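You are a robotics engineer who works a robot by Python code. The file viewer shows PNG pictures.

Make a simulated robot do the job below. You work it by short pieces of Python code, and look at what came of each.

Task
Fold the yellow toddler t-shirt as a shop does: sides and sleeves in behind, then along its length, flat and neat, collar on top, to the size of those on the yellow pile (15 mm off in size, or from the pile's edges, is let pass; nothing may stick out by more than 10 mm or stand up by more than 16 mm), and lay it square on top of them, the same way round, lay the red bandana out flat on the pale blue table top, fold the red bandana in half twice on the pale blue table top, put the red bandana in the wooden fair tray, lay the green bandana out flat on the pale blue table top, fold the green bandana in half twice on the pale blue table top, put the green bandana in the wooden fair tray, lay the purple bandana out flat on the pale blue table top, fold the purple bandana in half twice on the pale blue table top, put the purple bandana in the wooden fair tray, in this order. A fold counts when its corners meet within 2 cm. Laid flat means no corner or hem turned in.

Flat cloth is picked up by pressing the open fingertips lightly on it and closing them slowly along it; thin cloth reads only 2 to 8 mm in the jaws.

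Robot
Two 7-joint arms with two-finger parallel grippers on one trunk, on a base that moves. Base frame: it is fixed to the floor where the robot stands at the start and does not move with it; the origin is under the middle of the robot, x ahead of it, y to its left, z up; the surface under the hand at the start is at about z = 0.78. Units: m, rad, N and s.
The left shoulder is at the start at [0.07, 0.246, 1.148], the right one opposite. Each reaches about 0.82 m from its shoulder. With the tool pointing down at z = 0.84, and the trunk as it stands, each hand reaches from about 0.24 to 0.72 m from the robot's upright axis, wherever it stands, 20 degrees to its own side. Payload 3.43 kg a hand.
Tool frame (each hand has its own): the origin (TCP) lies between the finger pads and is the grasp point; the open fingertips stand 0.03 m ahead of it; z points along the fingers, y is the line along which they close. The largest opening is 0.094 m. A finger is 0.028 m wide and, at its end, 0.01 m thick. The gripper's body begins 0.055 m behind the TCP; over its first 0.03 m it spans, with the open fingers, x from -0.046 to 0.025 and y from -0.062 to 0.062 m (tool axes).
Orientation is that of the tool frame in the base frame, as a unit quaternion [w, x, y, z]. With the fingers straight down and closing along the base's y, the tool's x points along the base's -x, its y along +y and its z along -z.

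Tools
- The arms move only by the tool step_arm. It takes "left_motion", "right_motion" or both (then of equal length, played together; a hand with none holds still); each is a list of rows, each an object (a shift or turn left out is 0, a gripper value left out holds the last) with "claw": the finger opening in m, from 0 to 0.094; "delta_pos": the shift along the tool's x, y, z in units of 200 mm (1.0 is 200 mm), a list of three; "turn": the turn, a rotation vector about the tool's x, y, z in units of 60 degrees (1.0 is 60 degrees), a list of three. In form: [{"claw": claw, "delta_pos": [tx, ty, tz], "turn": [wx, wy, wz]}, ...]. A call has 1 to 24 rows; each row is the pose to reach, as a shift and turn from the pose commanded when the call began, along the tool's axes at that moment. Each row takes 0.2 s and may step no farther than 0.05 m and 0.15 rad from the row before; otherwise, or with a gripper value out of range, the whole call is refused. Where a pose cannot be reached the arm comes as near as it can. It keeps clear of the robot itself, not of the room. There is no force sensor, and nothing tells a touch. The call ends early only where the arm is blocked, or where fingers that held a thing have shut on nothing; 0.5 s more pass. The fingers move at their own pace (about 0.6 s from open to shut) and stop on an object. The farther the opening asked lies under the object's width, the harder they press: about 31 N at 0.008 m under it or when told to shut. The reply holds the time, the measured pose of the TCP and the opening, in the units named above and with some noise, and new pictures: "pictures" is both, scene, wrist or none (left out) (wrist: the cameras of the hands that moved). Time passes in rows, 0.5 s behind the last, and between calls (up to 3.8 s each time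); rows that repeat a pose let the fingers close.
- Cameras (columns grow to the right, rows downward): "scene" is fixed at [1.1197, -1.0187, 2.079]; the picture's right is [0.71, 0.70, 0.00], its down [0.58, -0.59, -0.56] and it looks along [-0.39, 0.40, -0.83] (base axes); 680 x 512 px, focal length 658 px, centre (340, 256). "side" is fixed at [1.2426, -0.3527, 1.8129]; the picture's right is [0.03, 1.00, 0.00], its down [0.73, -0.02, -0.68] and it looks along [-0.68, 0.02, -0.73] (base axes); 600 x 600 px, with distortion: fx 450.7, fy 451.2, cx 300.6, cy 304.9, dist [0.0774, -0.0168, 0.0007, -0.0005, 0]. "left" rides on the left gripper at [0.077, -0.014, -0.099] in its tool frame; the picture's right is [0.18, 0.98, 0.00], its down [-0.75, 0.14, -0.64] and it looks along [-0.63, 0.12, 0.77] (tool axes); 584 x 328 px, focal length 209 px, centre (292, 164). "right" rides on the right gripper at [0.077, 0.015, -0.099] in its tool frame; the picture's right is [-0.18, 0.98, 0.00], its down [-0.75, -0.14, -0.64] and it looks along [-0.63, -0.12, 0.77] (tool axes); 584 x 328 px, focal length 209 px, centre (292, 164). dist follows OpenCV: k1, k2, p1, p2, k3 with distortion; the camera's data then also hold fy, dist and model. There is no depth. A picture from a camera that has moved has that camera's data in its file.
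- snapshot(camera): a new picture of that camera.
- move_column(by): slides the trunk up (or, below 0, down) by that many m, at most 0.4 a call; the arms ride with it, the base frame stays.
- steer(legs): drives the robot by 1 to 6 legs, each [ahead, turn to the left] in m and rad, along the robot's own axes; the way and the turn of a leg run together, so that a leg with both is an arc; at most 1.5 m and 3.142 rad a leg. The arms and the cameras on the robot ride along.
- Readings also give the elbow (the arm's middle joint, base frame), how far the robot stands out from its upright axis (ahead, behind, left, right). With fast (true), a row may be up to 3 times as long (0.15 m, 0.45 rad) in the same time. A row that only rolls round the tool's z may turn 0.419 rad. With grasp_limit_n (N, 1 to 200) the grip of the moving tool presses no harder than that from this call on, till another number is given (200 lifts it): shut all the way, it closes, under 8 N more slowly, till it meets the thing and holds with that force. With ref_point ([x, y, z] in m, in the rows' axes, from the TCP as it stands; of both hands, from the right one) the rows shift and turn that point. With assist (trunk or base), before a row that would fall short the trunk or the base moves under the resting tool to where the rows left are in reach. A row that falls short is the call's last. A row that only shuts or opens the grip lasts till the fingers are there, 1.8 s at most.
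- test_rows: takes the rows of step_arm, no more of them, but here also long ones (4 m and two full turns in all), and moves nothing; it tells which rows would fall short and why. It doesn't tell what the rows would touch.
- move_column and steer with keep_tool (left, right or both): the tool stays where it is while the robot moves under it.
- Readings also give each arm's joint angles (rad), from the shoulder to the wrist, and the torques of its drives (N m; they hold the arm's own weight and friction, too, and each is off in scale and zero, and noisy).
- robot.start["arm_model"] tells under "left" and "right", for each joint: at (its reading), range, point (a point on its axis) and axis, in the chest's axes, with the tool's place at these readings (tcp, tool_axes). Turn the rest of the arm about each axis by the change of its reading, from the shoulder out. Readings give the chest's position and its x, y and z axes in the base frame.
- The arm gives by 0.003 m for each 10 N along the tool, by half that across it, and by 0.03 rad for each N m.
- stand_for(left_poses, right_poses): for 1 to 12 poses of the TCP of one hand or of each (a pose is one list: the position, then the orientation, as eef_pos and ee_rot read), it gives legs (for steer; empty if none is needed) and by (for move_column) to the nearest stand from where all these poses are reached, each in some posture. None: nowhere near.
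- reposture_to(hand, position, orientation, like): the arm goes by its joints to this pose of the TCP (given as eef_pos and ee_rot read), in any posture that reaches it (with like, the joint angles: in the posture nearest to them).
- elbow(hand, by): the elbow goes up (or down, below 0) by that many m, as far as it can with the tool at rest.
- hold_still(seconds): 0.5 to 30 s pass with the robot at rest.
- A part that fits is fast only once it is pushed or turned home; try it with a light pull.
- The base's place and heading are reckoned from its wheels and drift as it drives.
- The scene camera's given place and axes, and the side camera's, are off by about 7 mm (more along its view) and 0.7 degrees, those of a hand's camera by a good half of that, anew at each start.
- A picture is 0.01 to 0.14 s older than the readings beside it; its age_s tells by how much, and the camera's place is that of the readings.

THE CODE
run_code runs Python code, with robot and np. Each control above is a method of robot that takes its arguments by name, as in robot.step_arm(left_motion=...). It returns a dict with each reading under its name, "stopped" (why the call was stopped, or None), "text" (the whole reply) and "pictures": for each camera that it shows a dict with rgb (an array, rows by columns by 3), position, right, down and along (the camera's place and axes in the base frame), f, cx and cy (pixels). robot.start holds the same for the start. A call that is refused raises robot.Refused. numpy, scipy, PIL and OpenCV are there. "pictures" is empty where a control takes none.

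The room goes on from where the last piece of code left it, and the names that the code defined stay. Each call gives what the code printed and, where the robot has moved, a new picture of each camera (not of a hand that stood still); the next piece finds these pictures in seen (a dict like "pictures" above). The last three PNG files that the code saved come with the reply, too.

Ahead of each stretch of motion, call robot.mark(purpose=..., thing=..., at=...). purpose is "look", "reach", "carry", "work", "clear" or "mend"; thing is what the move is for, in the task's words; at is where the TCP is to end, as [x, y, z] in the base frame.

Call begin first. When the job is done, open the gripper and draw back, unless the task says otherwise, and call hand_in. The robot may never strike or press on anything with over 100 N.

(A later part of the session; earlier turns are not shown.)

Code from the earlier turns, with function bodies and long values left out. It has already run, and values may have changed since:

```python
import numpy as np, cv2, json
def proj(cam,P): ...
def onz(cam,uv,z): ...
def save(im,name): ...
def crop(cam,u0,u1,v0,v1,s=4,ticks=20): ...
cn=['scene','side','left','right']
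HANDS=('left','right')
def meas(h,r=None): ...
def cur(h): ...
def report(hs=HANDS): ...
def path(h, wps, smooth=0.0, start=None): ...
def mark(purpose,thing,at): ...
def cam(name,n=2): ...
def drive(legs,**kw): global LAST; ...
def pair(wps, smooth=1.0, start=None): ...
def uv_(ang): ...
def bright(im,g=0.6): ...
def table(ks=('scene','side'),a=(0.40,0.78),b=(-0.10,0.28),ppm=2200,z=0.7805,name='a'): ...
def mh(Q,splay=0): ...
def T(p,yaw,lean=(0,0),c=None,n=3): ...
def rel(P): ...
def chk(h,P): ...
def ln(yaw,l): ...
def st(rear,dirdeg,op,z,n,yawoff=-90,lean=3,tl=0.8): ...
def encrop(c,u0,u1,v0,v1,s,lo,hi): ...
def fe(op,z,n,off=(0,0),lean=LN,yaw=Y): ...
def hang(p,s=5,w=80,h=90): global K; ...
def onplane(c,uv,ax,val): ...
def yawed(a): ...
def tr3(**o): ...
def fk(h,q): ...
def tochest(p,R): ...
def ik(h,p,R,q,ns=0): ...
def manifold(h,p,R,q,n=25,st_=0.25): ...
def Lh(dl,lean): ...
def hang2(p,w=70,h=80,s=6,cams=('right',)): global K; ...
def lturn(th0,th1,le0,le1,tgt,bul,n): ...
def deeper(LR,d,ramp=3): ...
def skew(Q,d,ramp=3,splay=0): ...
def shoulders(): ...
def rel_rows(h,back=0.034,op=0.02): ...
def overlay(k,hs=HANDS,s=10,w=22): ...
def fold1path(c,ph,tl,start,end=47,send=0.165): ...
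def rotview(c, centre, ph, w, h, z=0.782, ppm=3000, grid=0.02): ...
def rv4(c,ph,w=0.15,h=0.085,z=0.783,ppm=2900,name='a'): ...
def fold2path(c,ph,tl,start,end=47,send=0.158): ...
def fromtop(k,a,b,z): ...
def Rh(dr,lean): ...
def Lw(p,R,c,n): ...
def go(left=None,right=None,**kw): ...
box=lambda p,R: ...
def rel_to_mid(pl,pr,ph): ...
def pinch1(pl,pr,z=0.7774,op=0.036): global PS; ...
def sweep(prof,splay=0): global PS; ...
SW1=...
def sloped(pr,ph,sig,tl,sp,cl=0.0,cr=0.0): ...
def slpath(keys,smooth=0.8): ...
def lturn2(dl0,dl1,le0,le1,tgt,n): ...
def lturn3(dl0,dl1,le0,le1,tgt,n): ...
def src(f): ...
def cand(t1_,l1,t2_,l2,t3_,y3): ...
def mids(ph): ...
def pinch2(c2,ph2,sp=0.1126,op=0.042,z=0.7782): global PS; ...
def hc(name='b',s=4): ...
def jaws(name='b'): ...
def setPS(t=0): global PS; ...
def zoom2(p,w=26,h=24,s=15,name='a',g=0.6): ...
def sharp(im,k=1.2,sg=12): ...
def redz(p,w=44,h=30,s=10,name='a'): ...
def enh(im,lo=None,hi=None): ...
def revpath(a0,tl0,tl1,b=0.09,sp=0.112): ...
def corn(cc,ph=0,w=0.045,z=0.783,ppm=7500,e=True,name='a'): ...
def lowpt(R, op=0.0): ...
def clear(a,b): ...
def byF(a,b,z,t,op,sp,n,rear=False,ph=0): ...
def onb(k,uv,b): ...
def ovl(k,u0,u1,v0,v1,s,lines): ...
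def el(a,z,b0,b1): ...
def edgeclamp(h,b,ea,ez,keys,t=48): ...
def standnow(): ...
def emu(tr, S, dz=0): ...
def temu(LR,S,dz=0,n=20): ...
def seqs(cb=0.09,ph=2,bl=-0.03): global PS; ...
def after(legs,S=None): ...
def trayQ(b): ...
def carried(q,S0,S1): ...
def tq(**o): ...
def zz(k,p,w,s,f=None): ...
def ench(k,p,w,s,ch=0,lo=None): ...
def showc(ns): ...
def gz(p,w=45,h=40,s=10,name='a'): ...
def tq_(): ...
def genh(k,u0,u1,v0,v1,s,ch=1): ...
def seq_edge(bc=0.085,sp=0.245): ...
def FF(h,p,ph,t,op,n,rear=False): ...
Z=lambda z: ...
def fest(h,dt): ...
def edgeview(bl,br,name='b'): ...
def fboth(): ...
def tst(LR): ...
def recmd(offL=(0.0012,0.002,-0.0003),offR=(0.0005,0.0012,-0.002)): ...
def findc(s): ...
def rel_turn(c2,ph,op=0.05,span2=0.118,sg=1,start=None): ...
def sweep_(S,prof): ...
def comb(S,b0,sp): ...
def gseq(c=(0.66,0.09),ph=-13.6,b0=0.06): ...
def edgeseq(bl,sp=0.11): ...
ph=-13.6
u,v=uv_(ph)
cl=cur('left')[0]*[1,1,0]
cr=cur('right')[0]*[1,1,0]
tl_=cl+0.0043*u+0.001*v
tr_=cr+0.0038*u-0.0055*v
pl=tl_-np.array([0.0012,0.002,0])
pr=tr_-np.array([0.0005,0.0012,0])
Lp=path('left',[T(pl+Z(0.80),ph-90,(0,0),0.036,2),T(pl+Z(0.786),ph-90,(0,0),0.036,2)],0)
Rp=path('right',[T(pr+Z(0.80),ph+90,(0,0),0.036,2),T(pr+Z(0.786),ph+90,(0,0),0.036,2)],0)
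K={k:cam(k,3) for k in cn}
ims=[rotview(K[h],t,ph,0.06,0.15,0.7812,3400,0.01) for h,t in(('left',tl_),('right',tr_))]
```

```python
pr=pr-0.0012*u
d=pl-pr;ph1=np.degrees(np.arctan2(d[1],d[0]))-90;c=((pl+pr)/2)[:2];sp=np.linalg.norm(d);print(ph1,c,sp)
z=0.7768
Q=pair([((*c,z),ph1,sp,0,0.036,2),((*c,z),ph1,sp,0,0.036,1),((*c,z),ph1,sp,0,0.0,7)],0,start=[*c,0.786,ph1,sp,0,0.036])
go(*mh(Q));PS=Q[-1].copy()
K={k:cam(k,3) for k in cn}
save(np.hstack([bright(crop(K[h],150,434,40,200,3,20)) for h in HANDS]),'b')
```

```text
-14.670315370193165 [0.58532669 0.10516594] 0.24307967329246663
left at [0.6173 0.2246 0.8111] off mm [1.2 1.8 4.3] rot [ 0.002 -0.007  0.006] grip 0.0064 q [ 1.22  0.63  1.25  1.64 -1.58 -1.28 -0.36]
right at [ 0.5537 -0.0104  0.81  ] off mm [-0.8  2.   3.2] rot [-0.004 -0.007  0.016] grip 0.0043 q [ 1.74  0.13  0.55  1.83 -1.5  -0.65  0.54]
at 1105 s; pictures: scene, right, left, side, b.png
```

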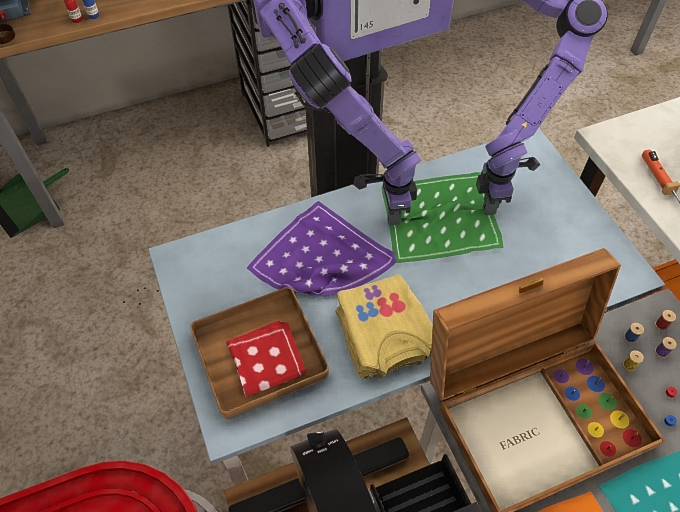

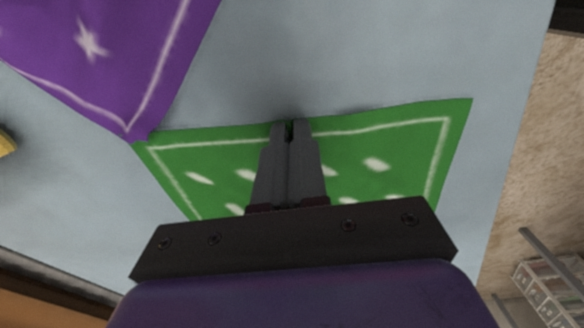

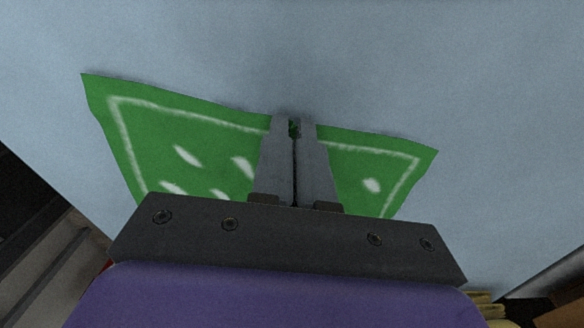

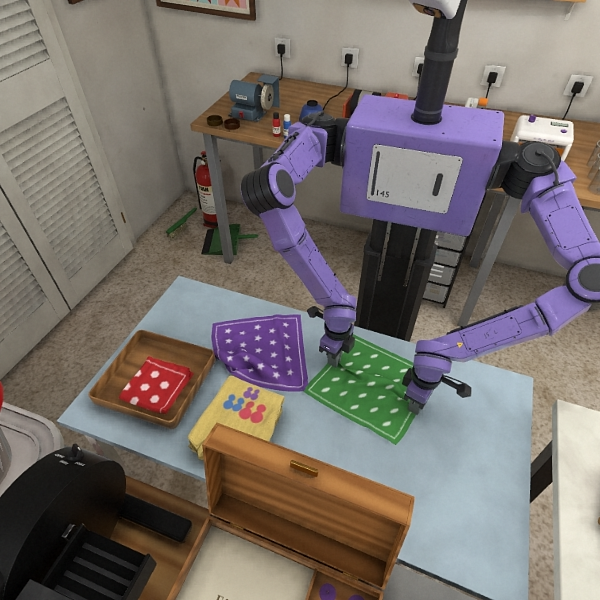

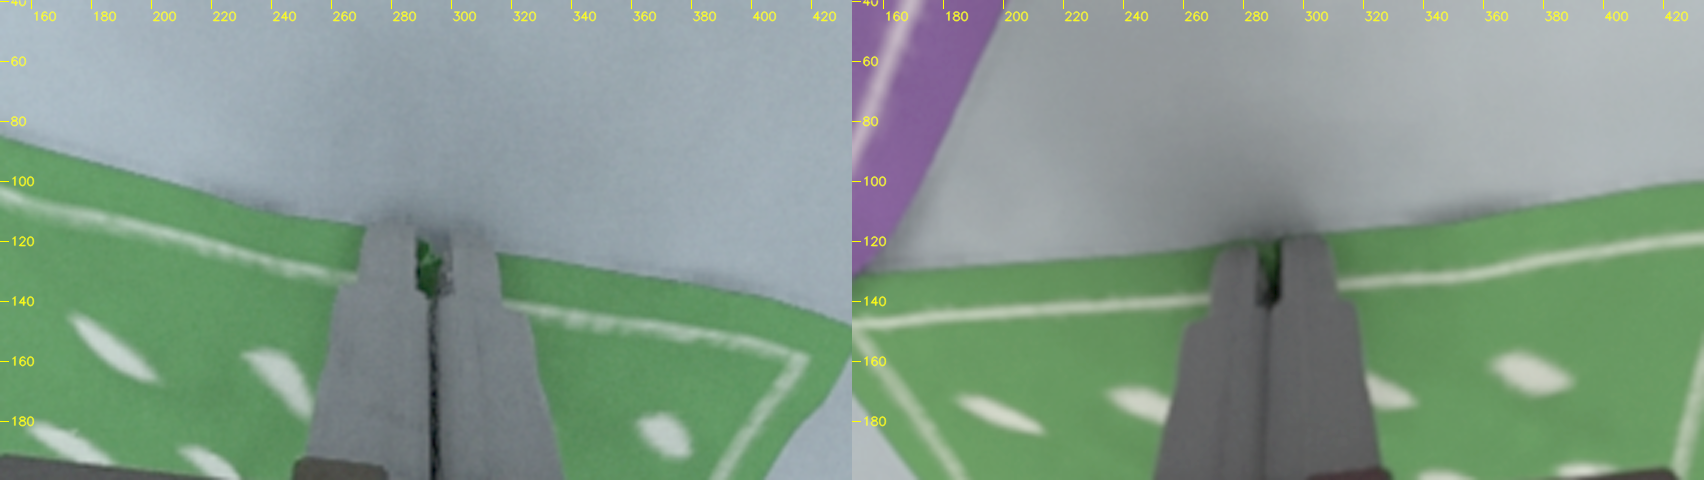

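```python
u,v=uv_(ph);c0=np.array([PS[0],PS[1],0]);sp=PS[4]
Qa=pair([(c0+0.003*u+Z(0.80),ph1,sp,0,0,2),(c0+0.028*u+Z(0.862),ph1,sp,10,0,4),(c0+0.075*u+Z(0.912),ph,sp,30,0,4),(c0+0.125*u+Z(0.912),ph,sp,52,0,4)],0.8)
SWg=[(s*0.965,0.795+(z-0.795)*0.965,t,n) for s,z,t,n in SW1]
Qb=sweep_(Qa[-1],SWg)
c2=Qb[-1][:2]+0.059*u[:2];Qt=rel_turn(c2,ph,start=Qb[-1])
print(tst(mh(np.vstack([Qa,Qb]))));print(c2,tst(mh(Qt)))
mark('work','green bandana',mh(Qa)[1][-1][0]);go(*mh(Qa));PS=Qa[-1].copy()
K={k:cam(k,3) for k in cn}
save(np.hstack([bright(crop(K[h],130,454,10,220,3,20)) for h in HANDS]),'b')
gz([PS[0],PS[1],0.85],w=64,h=48,s=7,name='a')
```

```text
every row is in reach
[0.60284143 0.10092868] every row is in reach
left at [0.7128 0.2019 0.9316] off mm [0.4 2.4 1.1] rot [ 0.004 -0.006  0.008] grip 0.0017 q [ 1.18  0.82  1.37  1.95 -2.74 -1.04  0.19]
right at [ 0.6559 -0.0335  0.9306] off mm [0.6 3.3 0.1] rot [-0.    -0.011  0.013] grip 0.002 q [ 2.01 -0.12  0.45  2.05 -2.01 -1.35  1.63]
at 1108 s; pictures: scene, right, left, side, b.png, a.png
```

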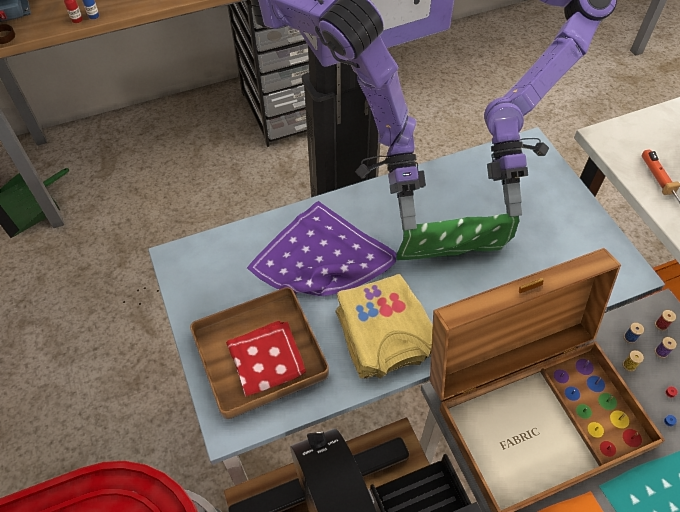

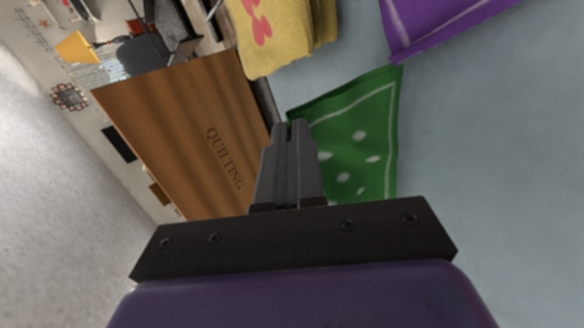

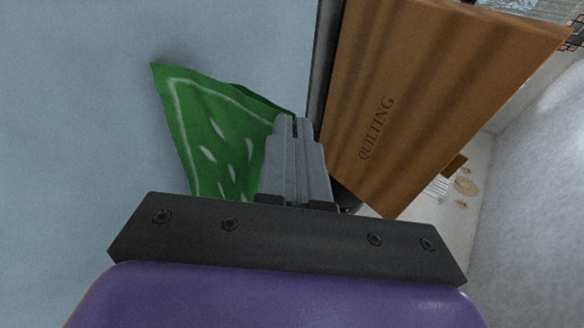

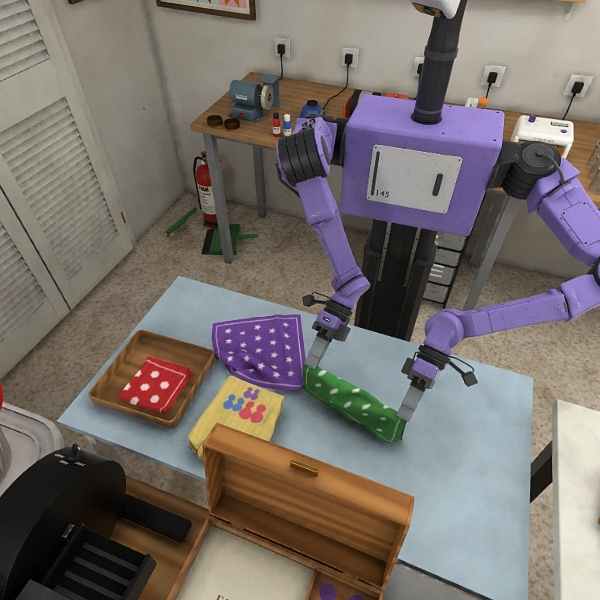

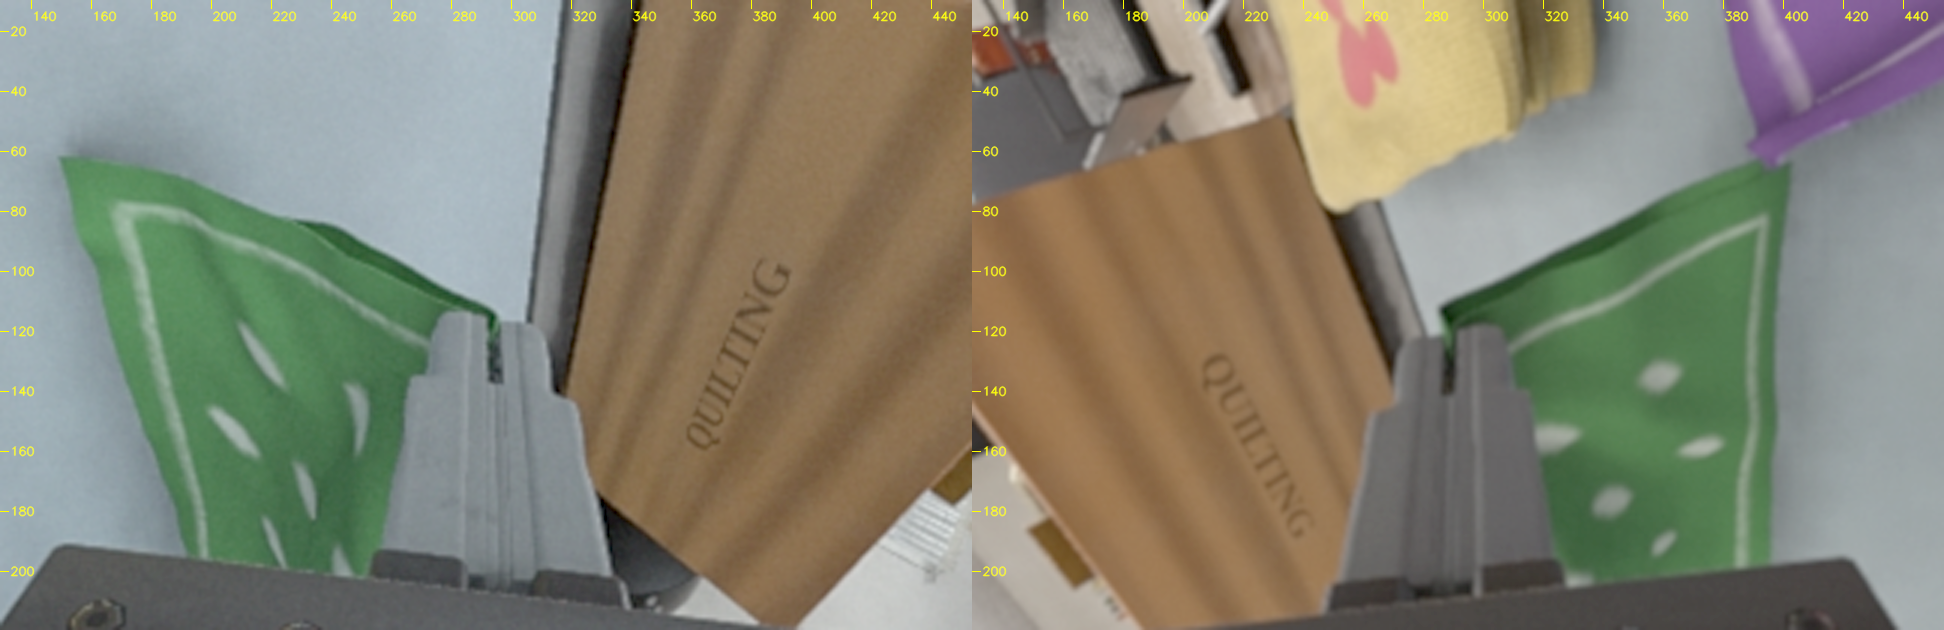

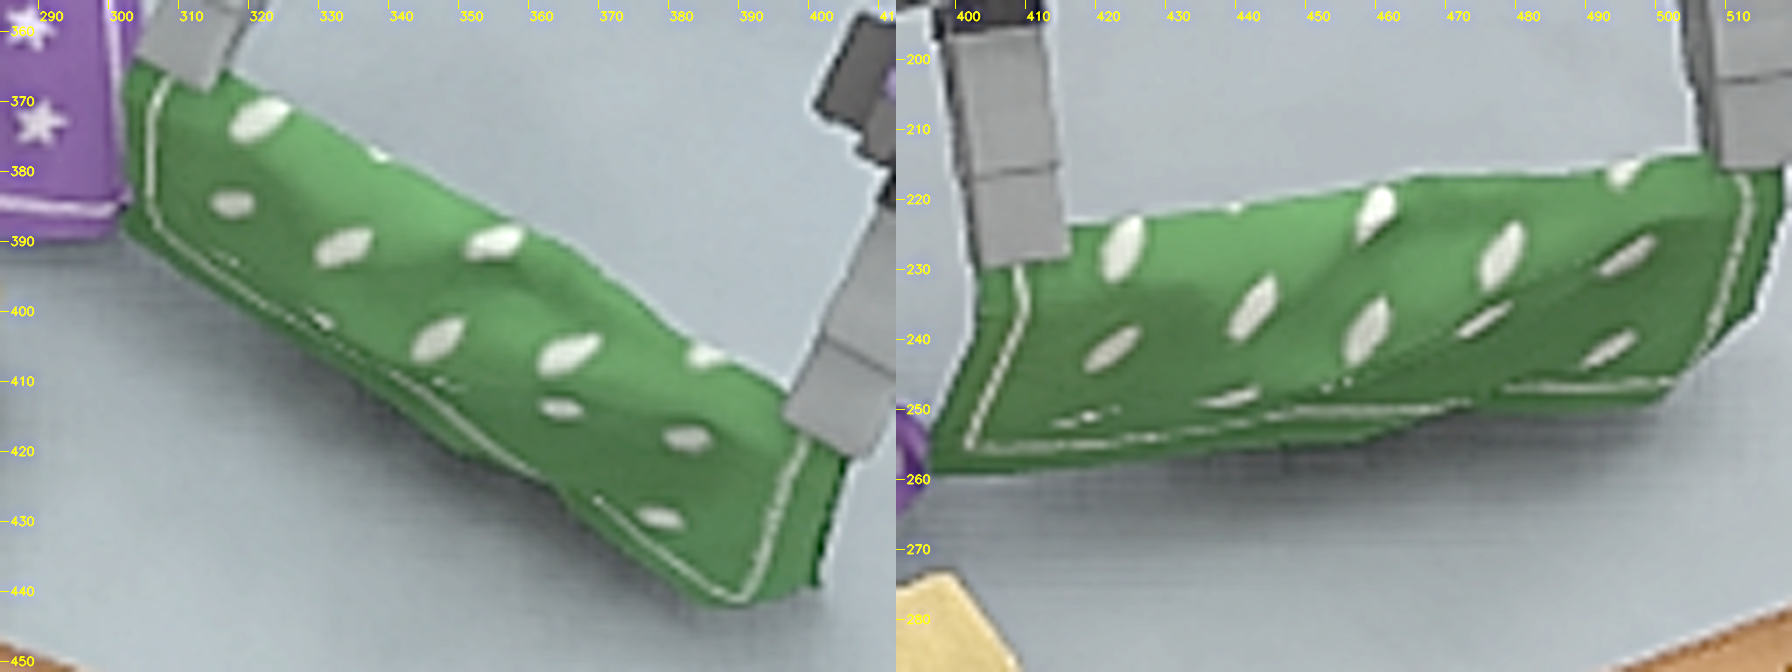

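```python
def raypts(k,uv,zs,o):
    for z in zs:
        p=onz(K[k],np.array([uv],float),z)[0];e=p-o;print(k,uv,'z',z,'u',round(e@u*1e3),'v',round(e@v*1e3),'dist',round(np.linalg.norm(e)*1e3))
for h,uvs in(('left',[(150,62),(168,77)]),('right',[(401,65),(394,82)])):
    p,R=meas(h);o=p+0.03*R[:,2]
    for uv in uvs: raypts(h,uv,(0.782,0.79,0.80,0.81),o)
tq(side=(389,441),scene=(502,246));tq(side=(306,388),scene=(402,255))
```

```text
left (150, 62) z 0.782 u -26 v 12 dist 134
left (150, 62) z 0.79 u -29 v 14 dist 128
left (150, 62) z 0.8 u -34 v 17 dist 119
left (150, 62) z 0.81 u -38 v 21 dist 112
left (168, 77) z 0.782 u -14 v -2 dist 132
left (168, 77) z 0.79 u -17 v 1 dist 124
left (168, 77) z 0.8 u -22 v 5 dist 116
left (168, 77) z 0.81 u -27 v 9 dist 107
right (401, 65) z 0.782 u -2 v -10 dist 131
right (401, 65) z 0.79 u -7 v -13 dist 123
right (401, 65) z 0.8 u -12 v -16 dist 114
right (401, 65) z 0.81 u -18 v -20 dist 106
right (394, 82) z 0.782 u 2 v 7 dist 131
right (394, 82) z 0.79 u -2 v 3 dist 122
right (394, 82) z 0.8 u -8 v -1 dist 113
right (394, 82) z 0.81 u -14 v -6 dist 103
at 1108 s; pictures: none, as the robot has not moved
```

```python
K={k:cam(k,10) for k in cn}
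pL=meas('left');oL=pL[0]+0.03*pL[1][:,2];pR=meas('right');oR=pR[0]+0.03*pR[1][:,2]
def rel(p,o): e=np.array(p[:3])-o;return (round(e@u*1e3),round(e@v*1e3),round(p[2],4))
r1=tq(side=(389,441),scene=(502,246));r2=tq(side=(306,388),scene=(402,255));print(r1,r2)
save(np.hstack([genh('left',140,300,40,200,6),genh('right',275,435,40,200,6)]),'b')
gz([oL[0],oL[1],0.83],w=26,h=26,s=17,name='a')
```

```text
(array([0.7402, 0.1856, 0.8111]), [0.6, 0.6]) (array([ 0.6777, -0.0458,  0.8133]), [1.5, 1.5])
at 1108 s; pictures: b.png, a.png
```

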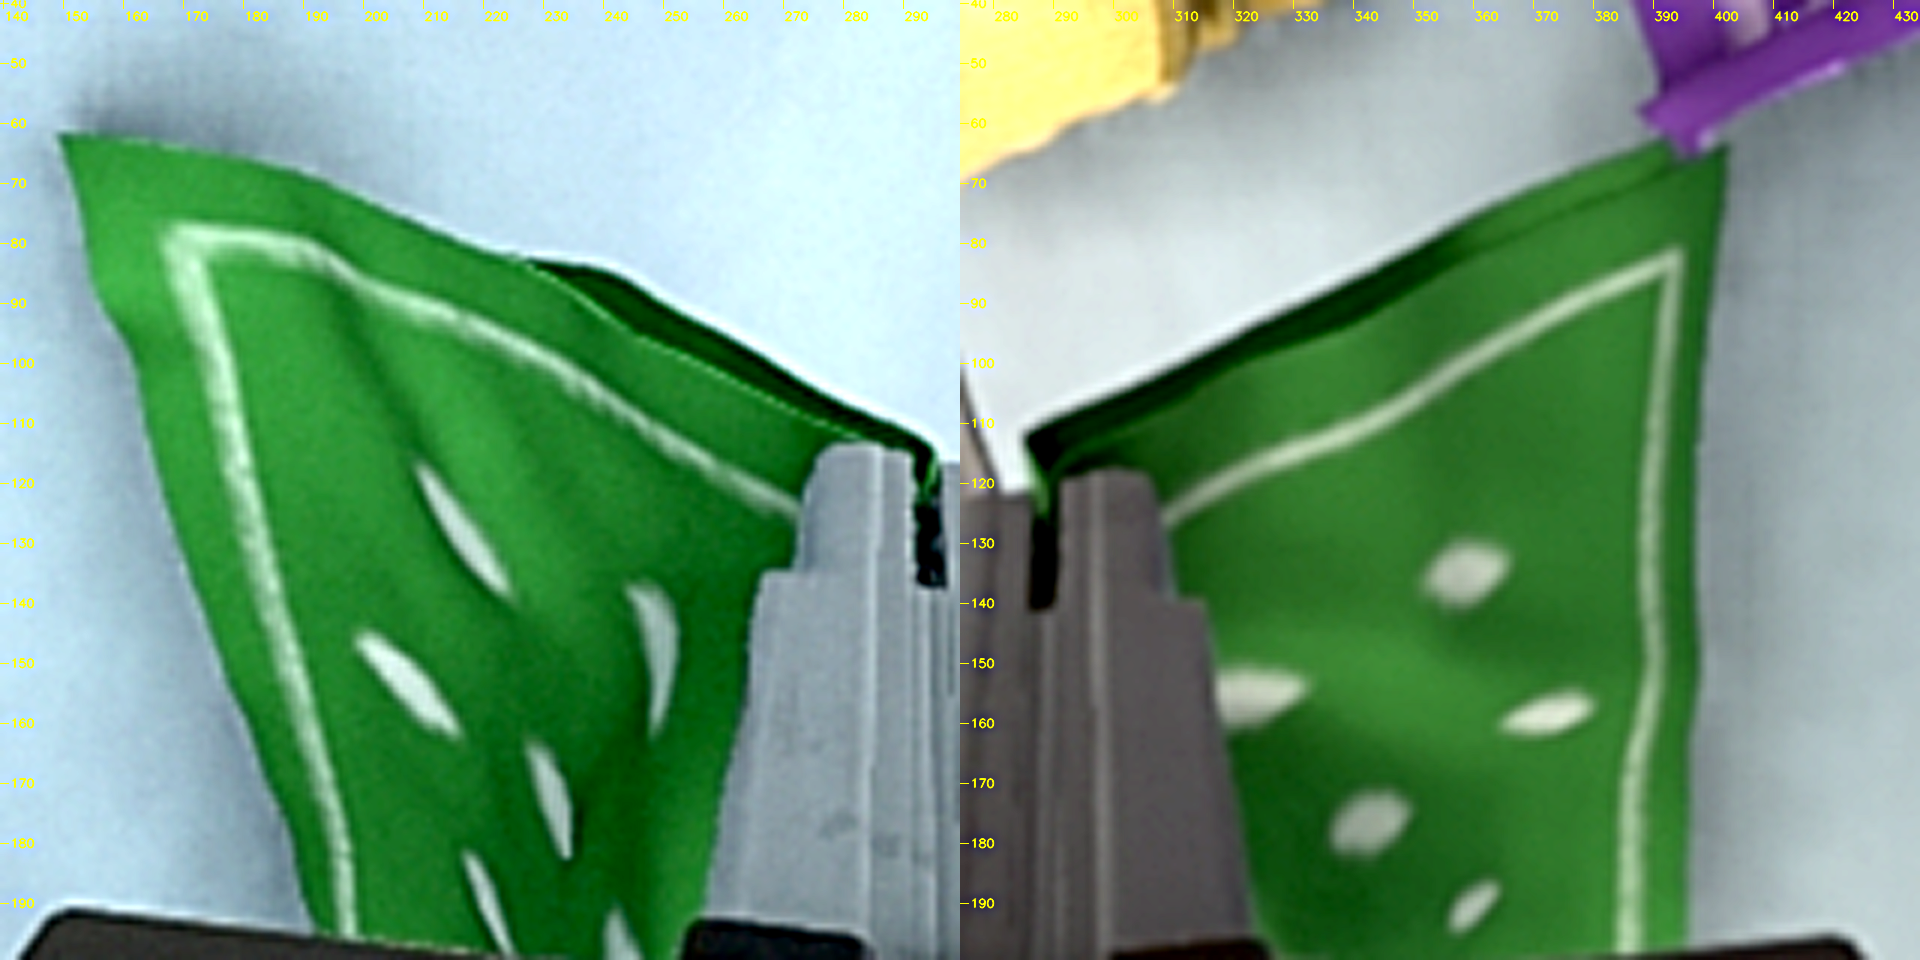

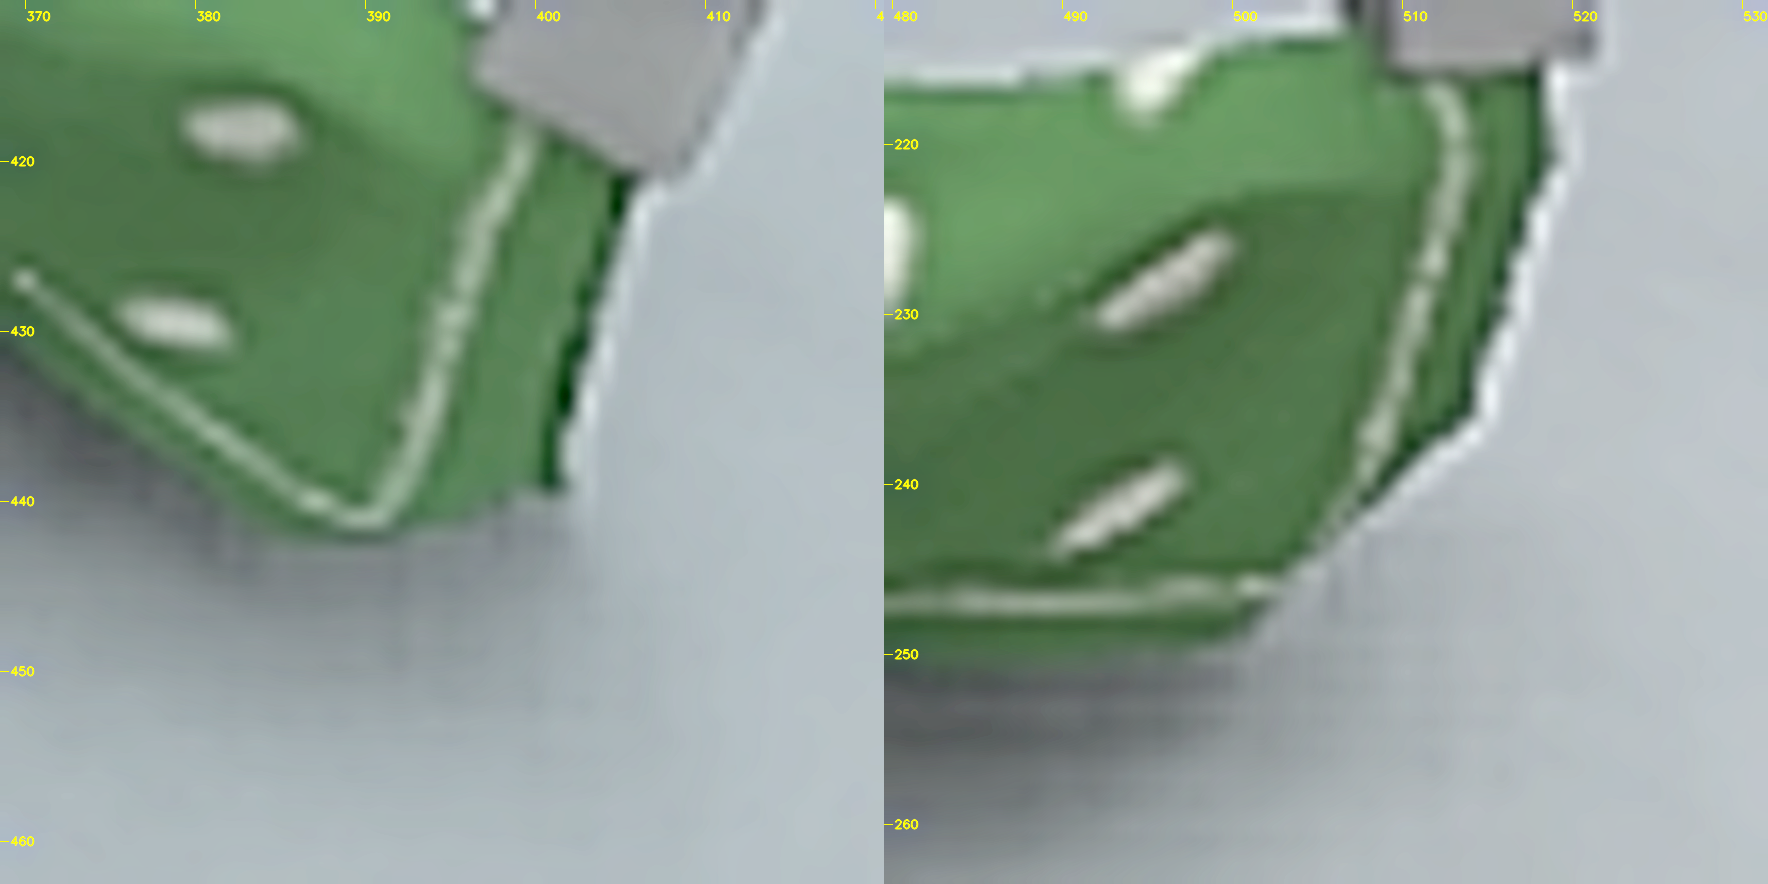

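```python
c1=np.array([PS[0],PS[1],0])
prof=[(0.028,0.903,52,0,1),(0.061,0.893,52,0.1,1),(0.094,0.879,51.5,0.3,1),(0.126,0.858,50.5,0.55,1),(0.153,0.833,49,0.8,1),(0.174,0.81,47.5,0.95,1),(0.189,0.795,47,1,2)]
ph2_=-8.5
Qb=pair([(c1-u*s+Z(z),ph+(ph2_-ph)*k,PS[4],t,0,n) for s,z,t,k,n in prof],0)
print(chk('left',mh(Qb)[0]))
mark('work','green bandana',mh(Qb)[1][-1][0]);go(*mh(Qb));PS=Qb[-1].copy()
ph=ph2_;u,v=uv_(ph)
K={k:cam(k,4) for k in cn};c2=PS[:2]+0.059*u[:2];print(PS,c2)
rv4(c2,ph,w=0.16,h=0.095,ppm=2800)
```

```text
[0.04  0.034]
left at [0.5209 0.2457 0.8149] off mm [ 1.5  2.  -0.6] rot [ 0.003 -0.007  0.005] grip 0.002 q [ 1.59  0.1   0.21  2.14 -2.72 -1.6   1.71]
right at [0.4842 0.003  0.8139] off mm [ 0.8 -0.3 -1.6] rot [ 0.001 -0.011  0.015] grip 0.002 q [ 1.43 -0.18  0.51  2.01 -1.98 -1.92  1.95]
[ 0.52312119  0.12021504  0.795      -8.5         0.24307967 47.
  0.        ] [0.58147312 0.11149428]
at 1112 s; pictures: scene, right, left, side, a.png
```

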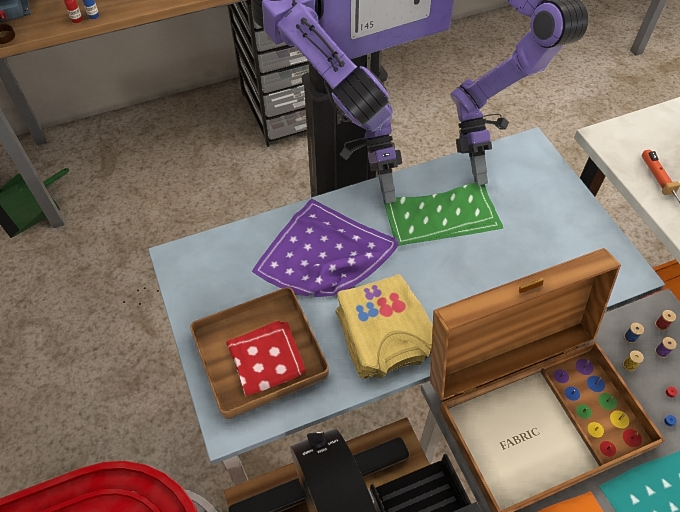

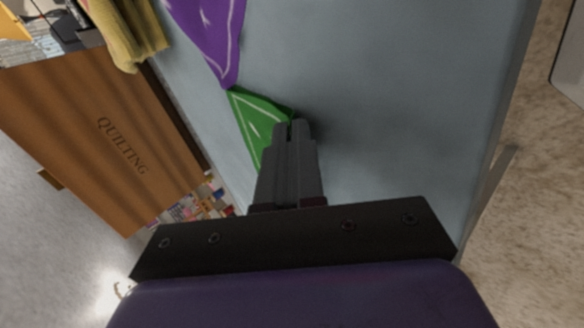

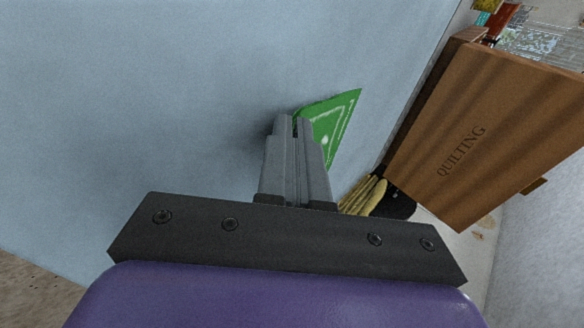

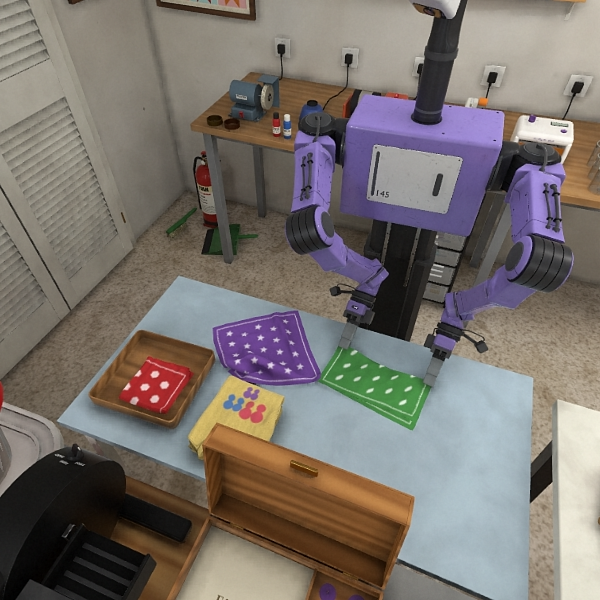

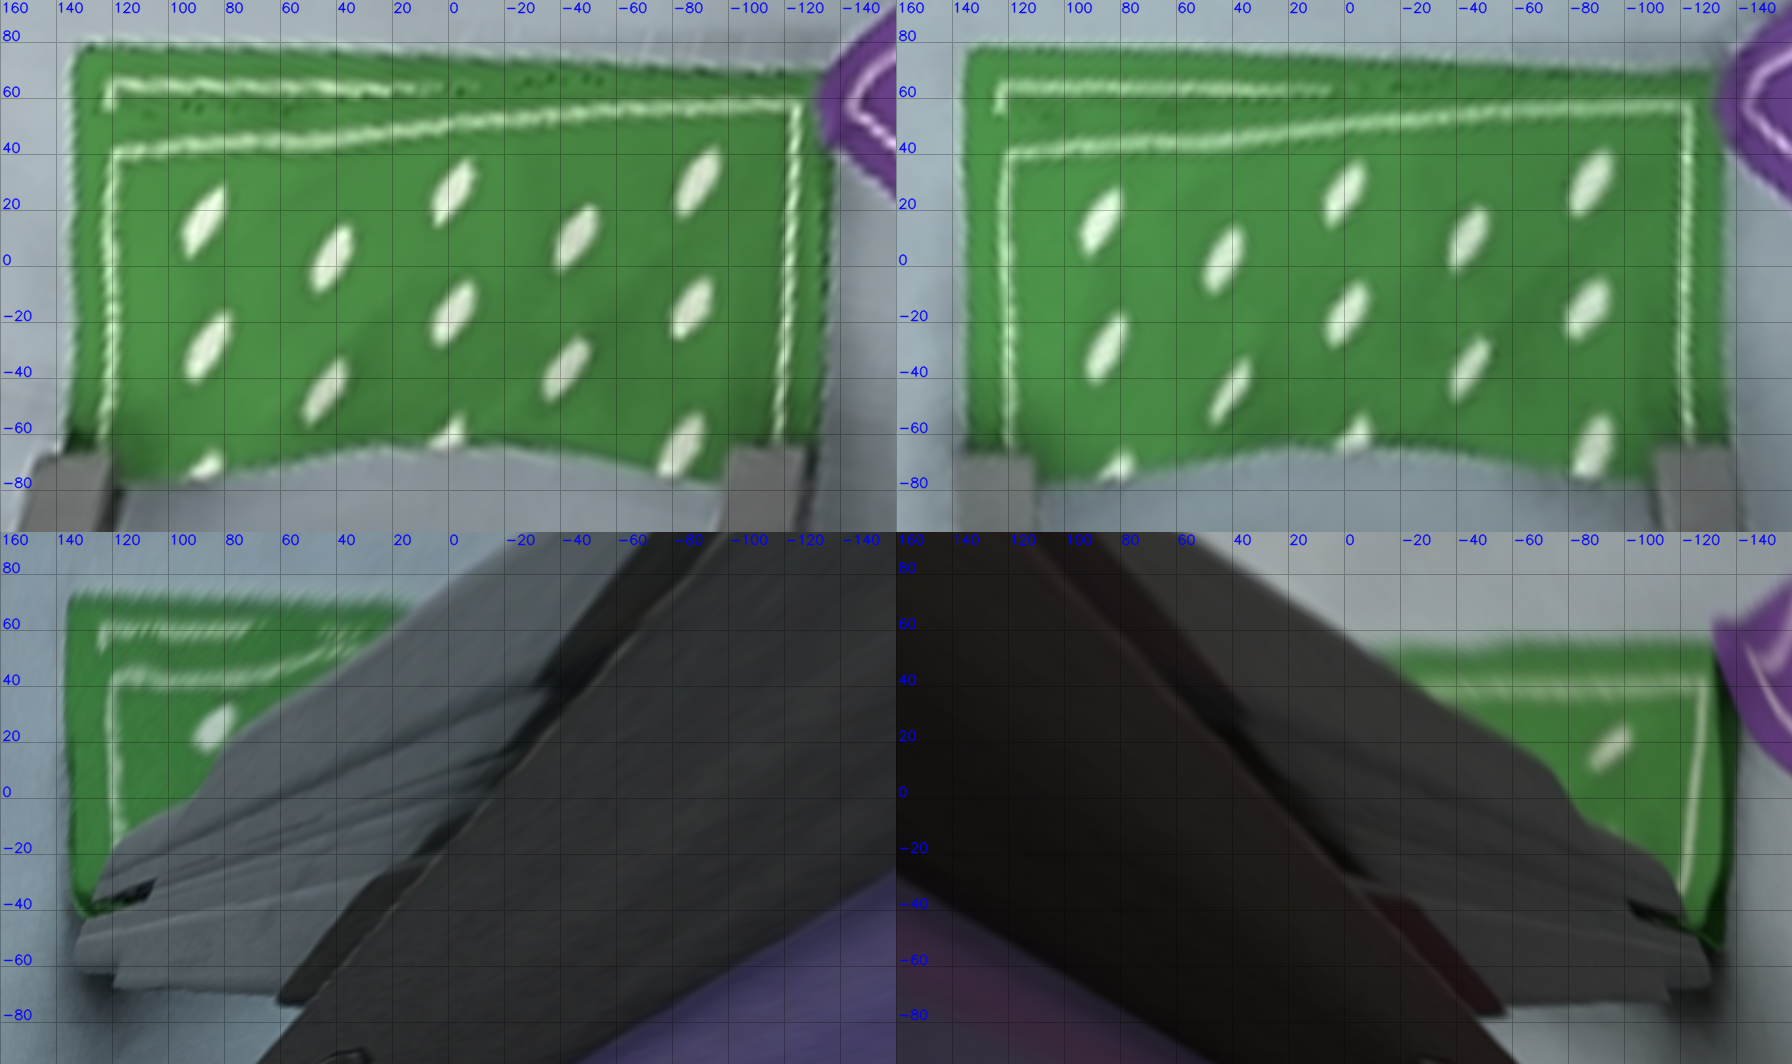

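```python
K={k:cam(k,12) for k in cn}
pc=np.array([*c2,0])+0.055*u+0.12*v+Z(0.783)
u0,v0=proj(K['left'],pc).astype(int);print(u0,v0)
save(genh('left',u0-55,u0+25,v0-25,v0+45,14),'b')
gz(pc,w=20,h=18,s=22,name='a')
```

```text
349 104
at 1112 s; pictures: b.png, a.png
```

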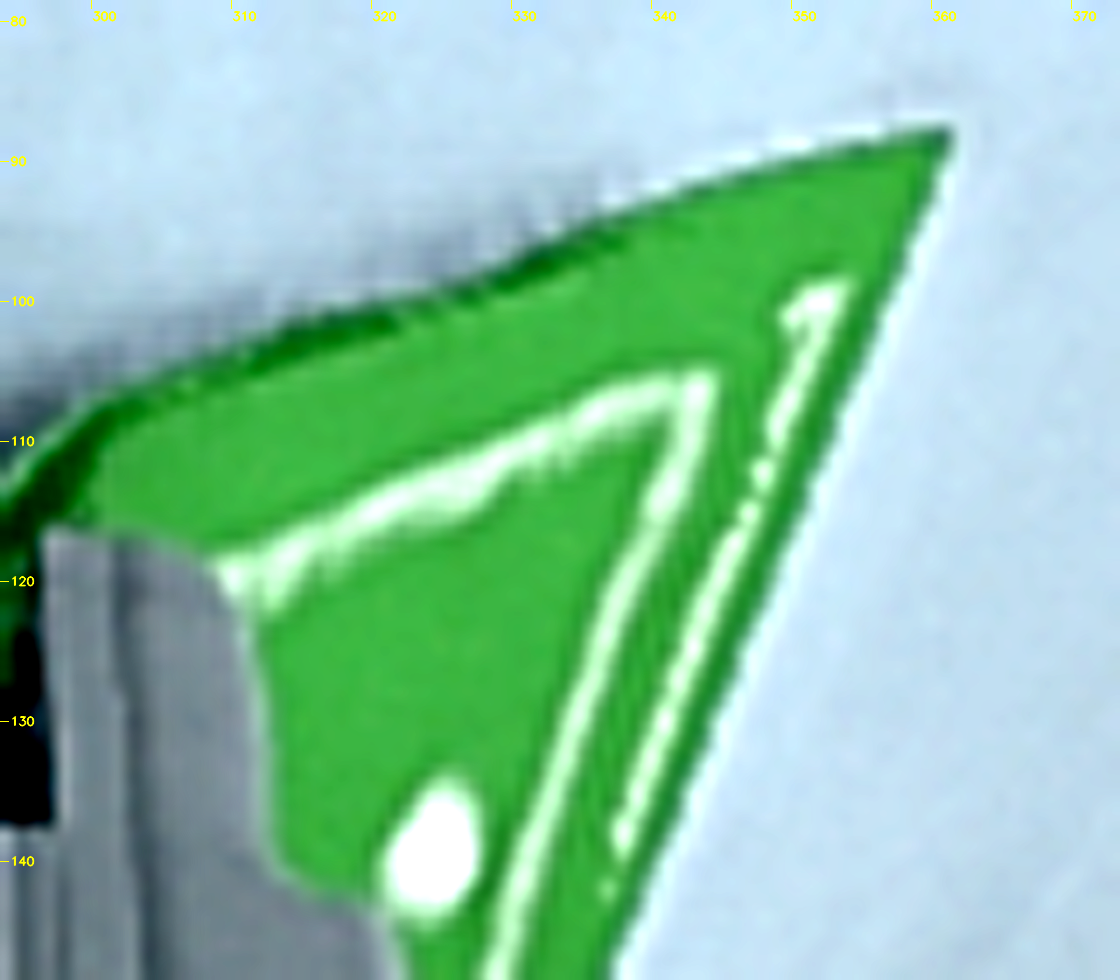

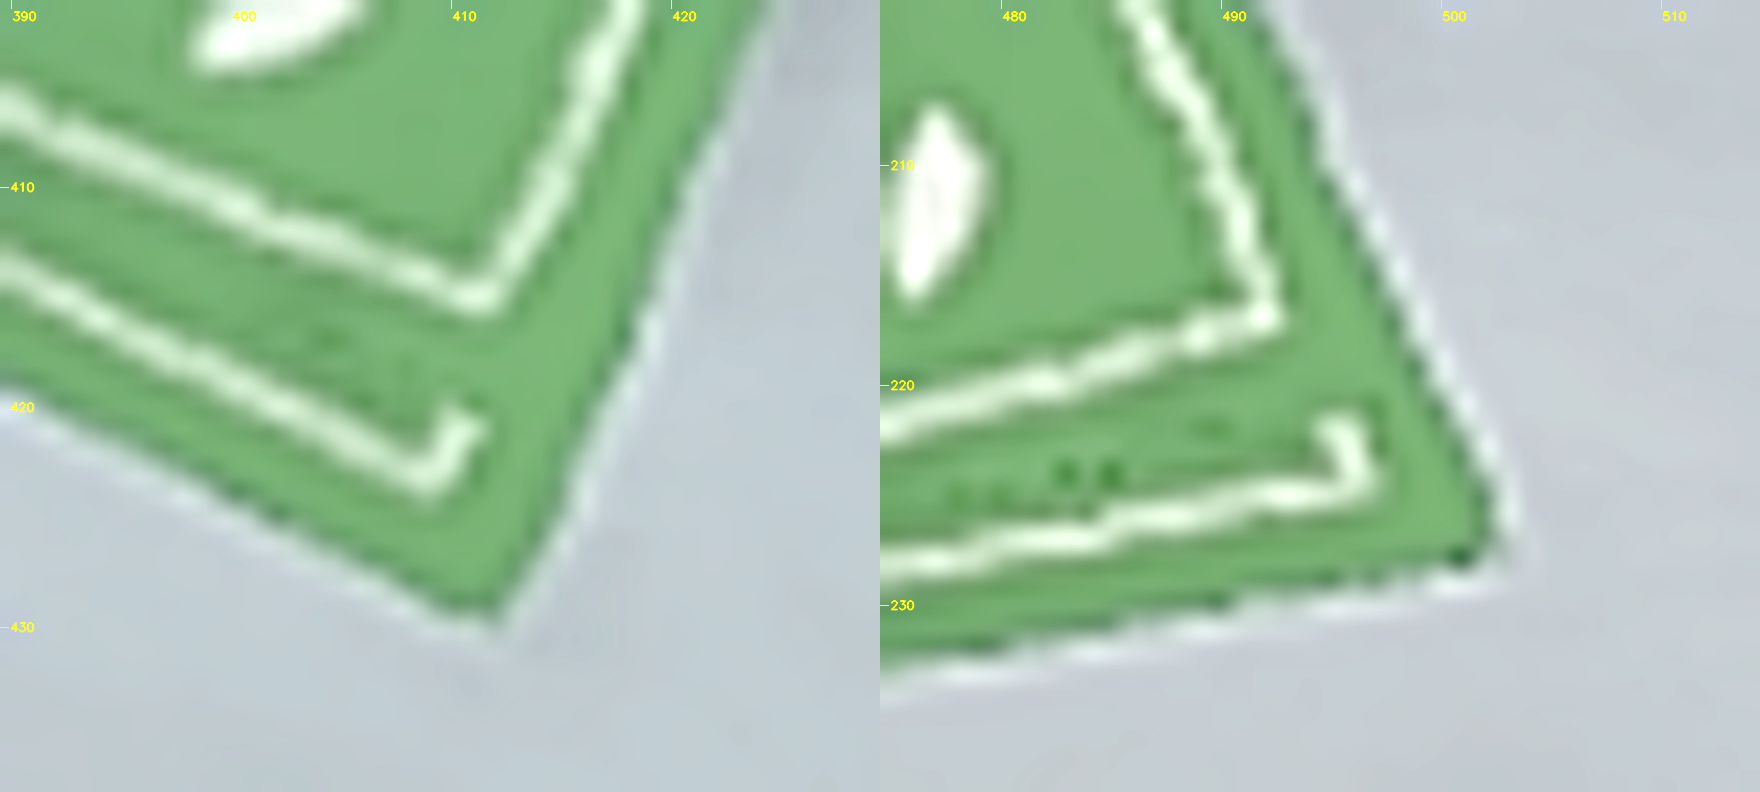

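```python
a1=tq(side=(411.3,415),scene=(492,217),left=(342.7,105.8));a2=tq(side=(409,423.1),scene=(496.3,224.4),left=(352,99.3));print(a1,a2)
e=a2[0]-a1[0];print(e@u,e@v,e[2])
print(src(tq))
pc=np.array([*c2,0])+0.06*u-0.125*v+Z(0.785)
u0,v0=proj(K['right'],pc).astype(int);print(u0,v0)
save(genh('right',u0-25,u0+65,v0-25,v0+50,12),'b')
gz(pc,w=20,h=18,s=22,name='a')
```

```text
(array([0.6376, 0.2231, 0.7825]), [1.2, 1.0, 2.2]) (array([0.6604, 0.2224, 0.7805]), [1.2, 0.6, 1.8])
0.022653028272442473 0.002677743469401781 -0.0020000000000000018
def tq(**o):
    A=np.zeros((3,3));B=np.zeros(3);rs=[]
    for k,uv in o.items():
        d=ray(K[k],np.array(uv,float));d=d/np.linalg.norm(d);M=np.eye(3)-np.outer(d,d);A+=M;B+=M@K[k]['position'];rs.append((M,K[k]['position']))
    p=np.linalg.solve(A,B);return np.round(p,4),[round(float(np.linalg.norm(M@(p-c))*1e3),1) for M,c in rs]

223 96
at 1112 s; pictures: b.png, a.png
```

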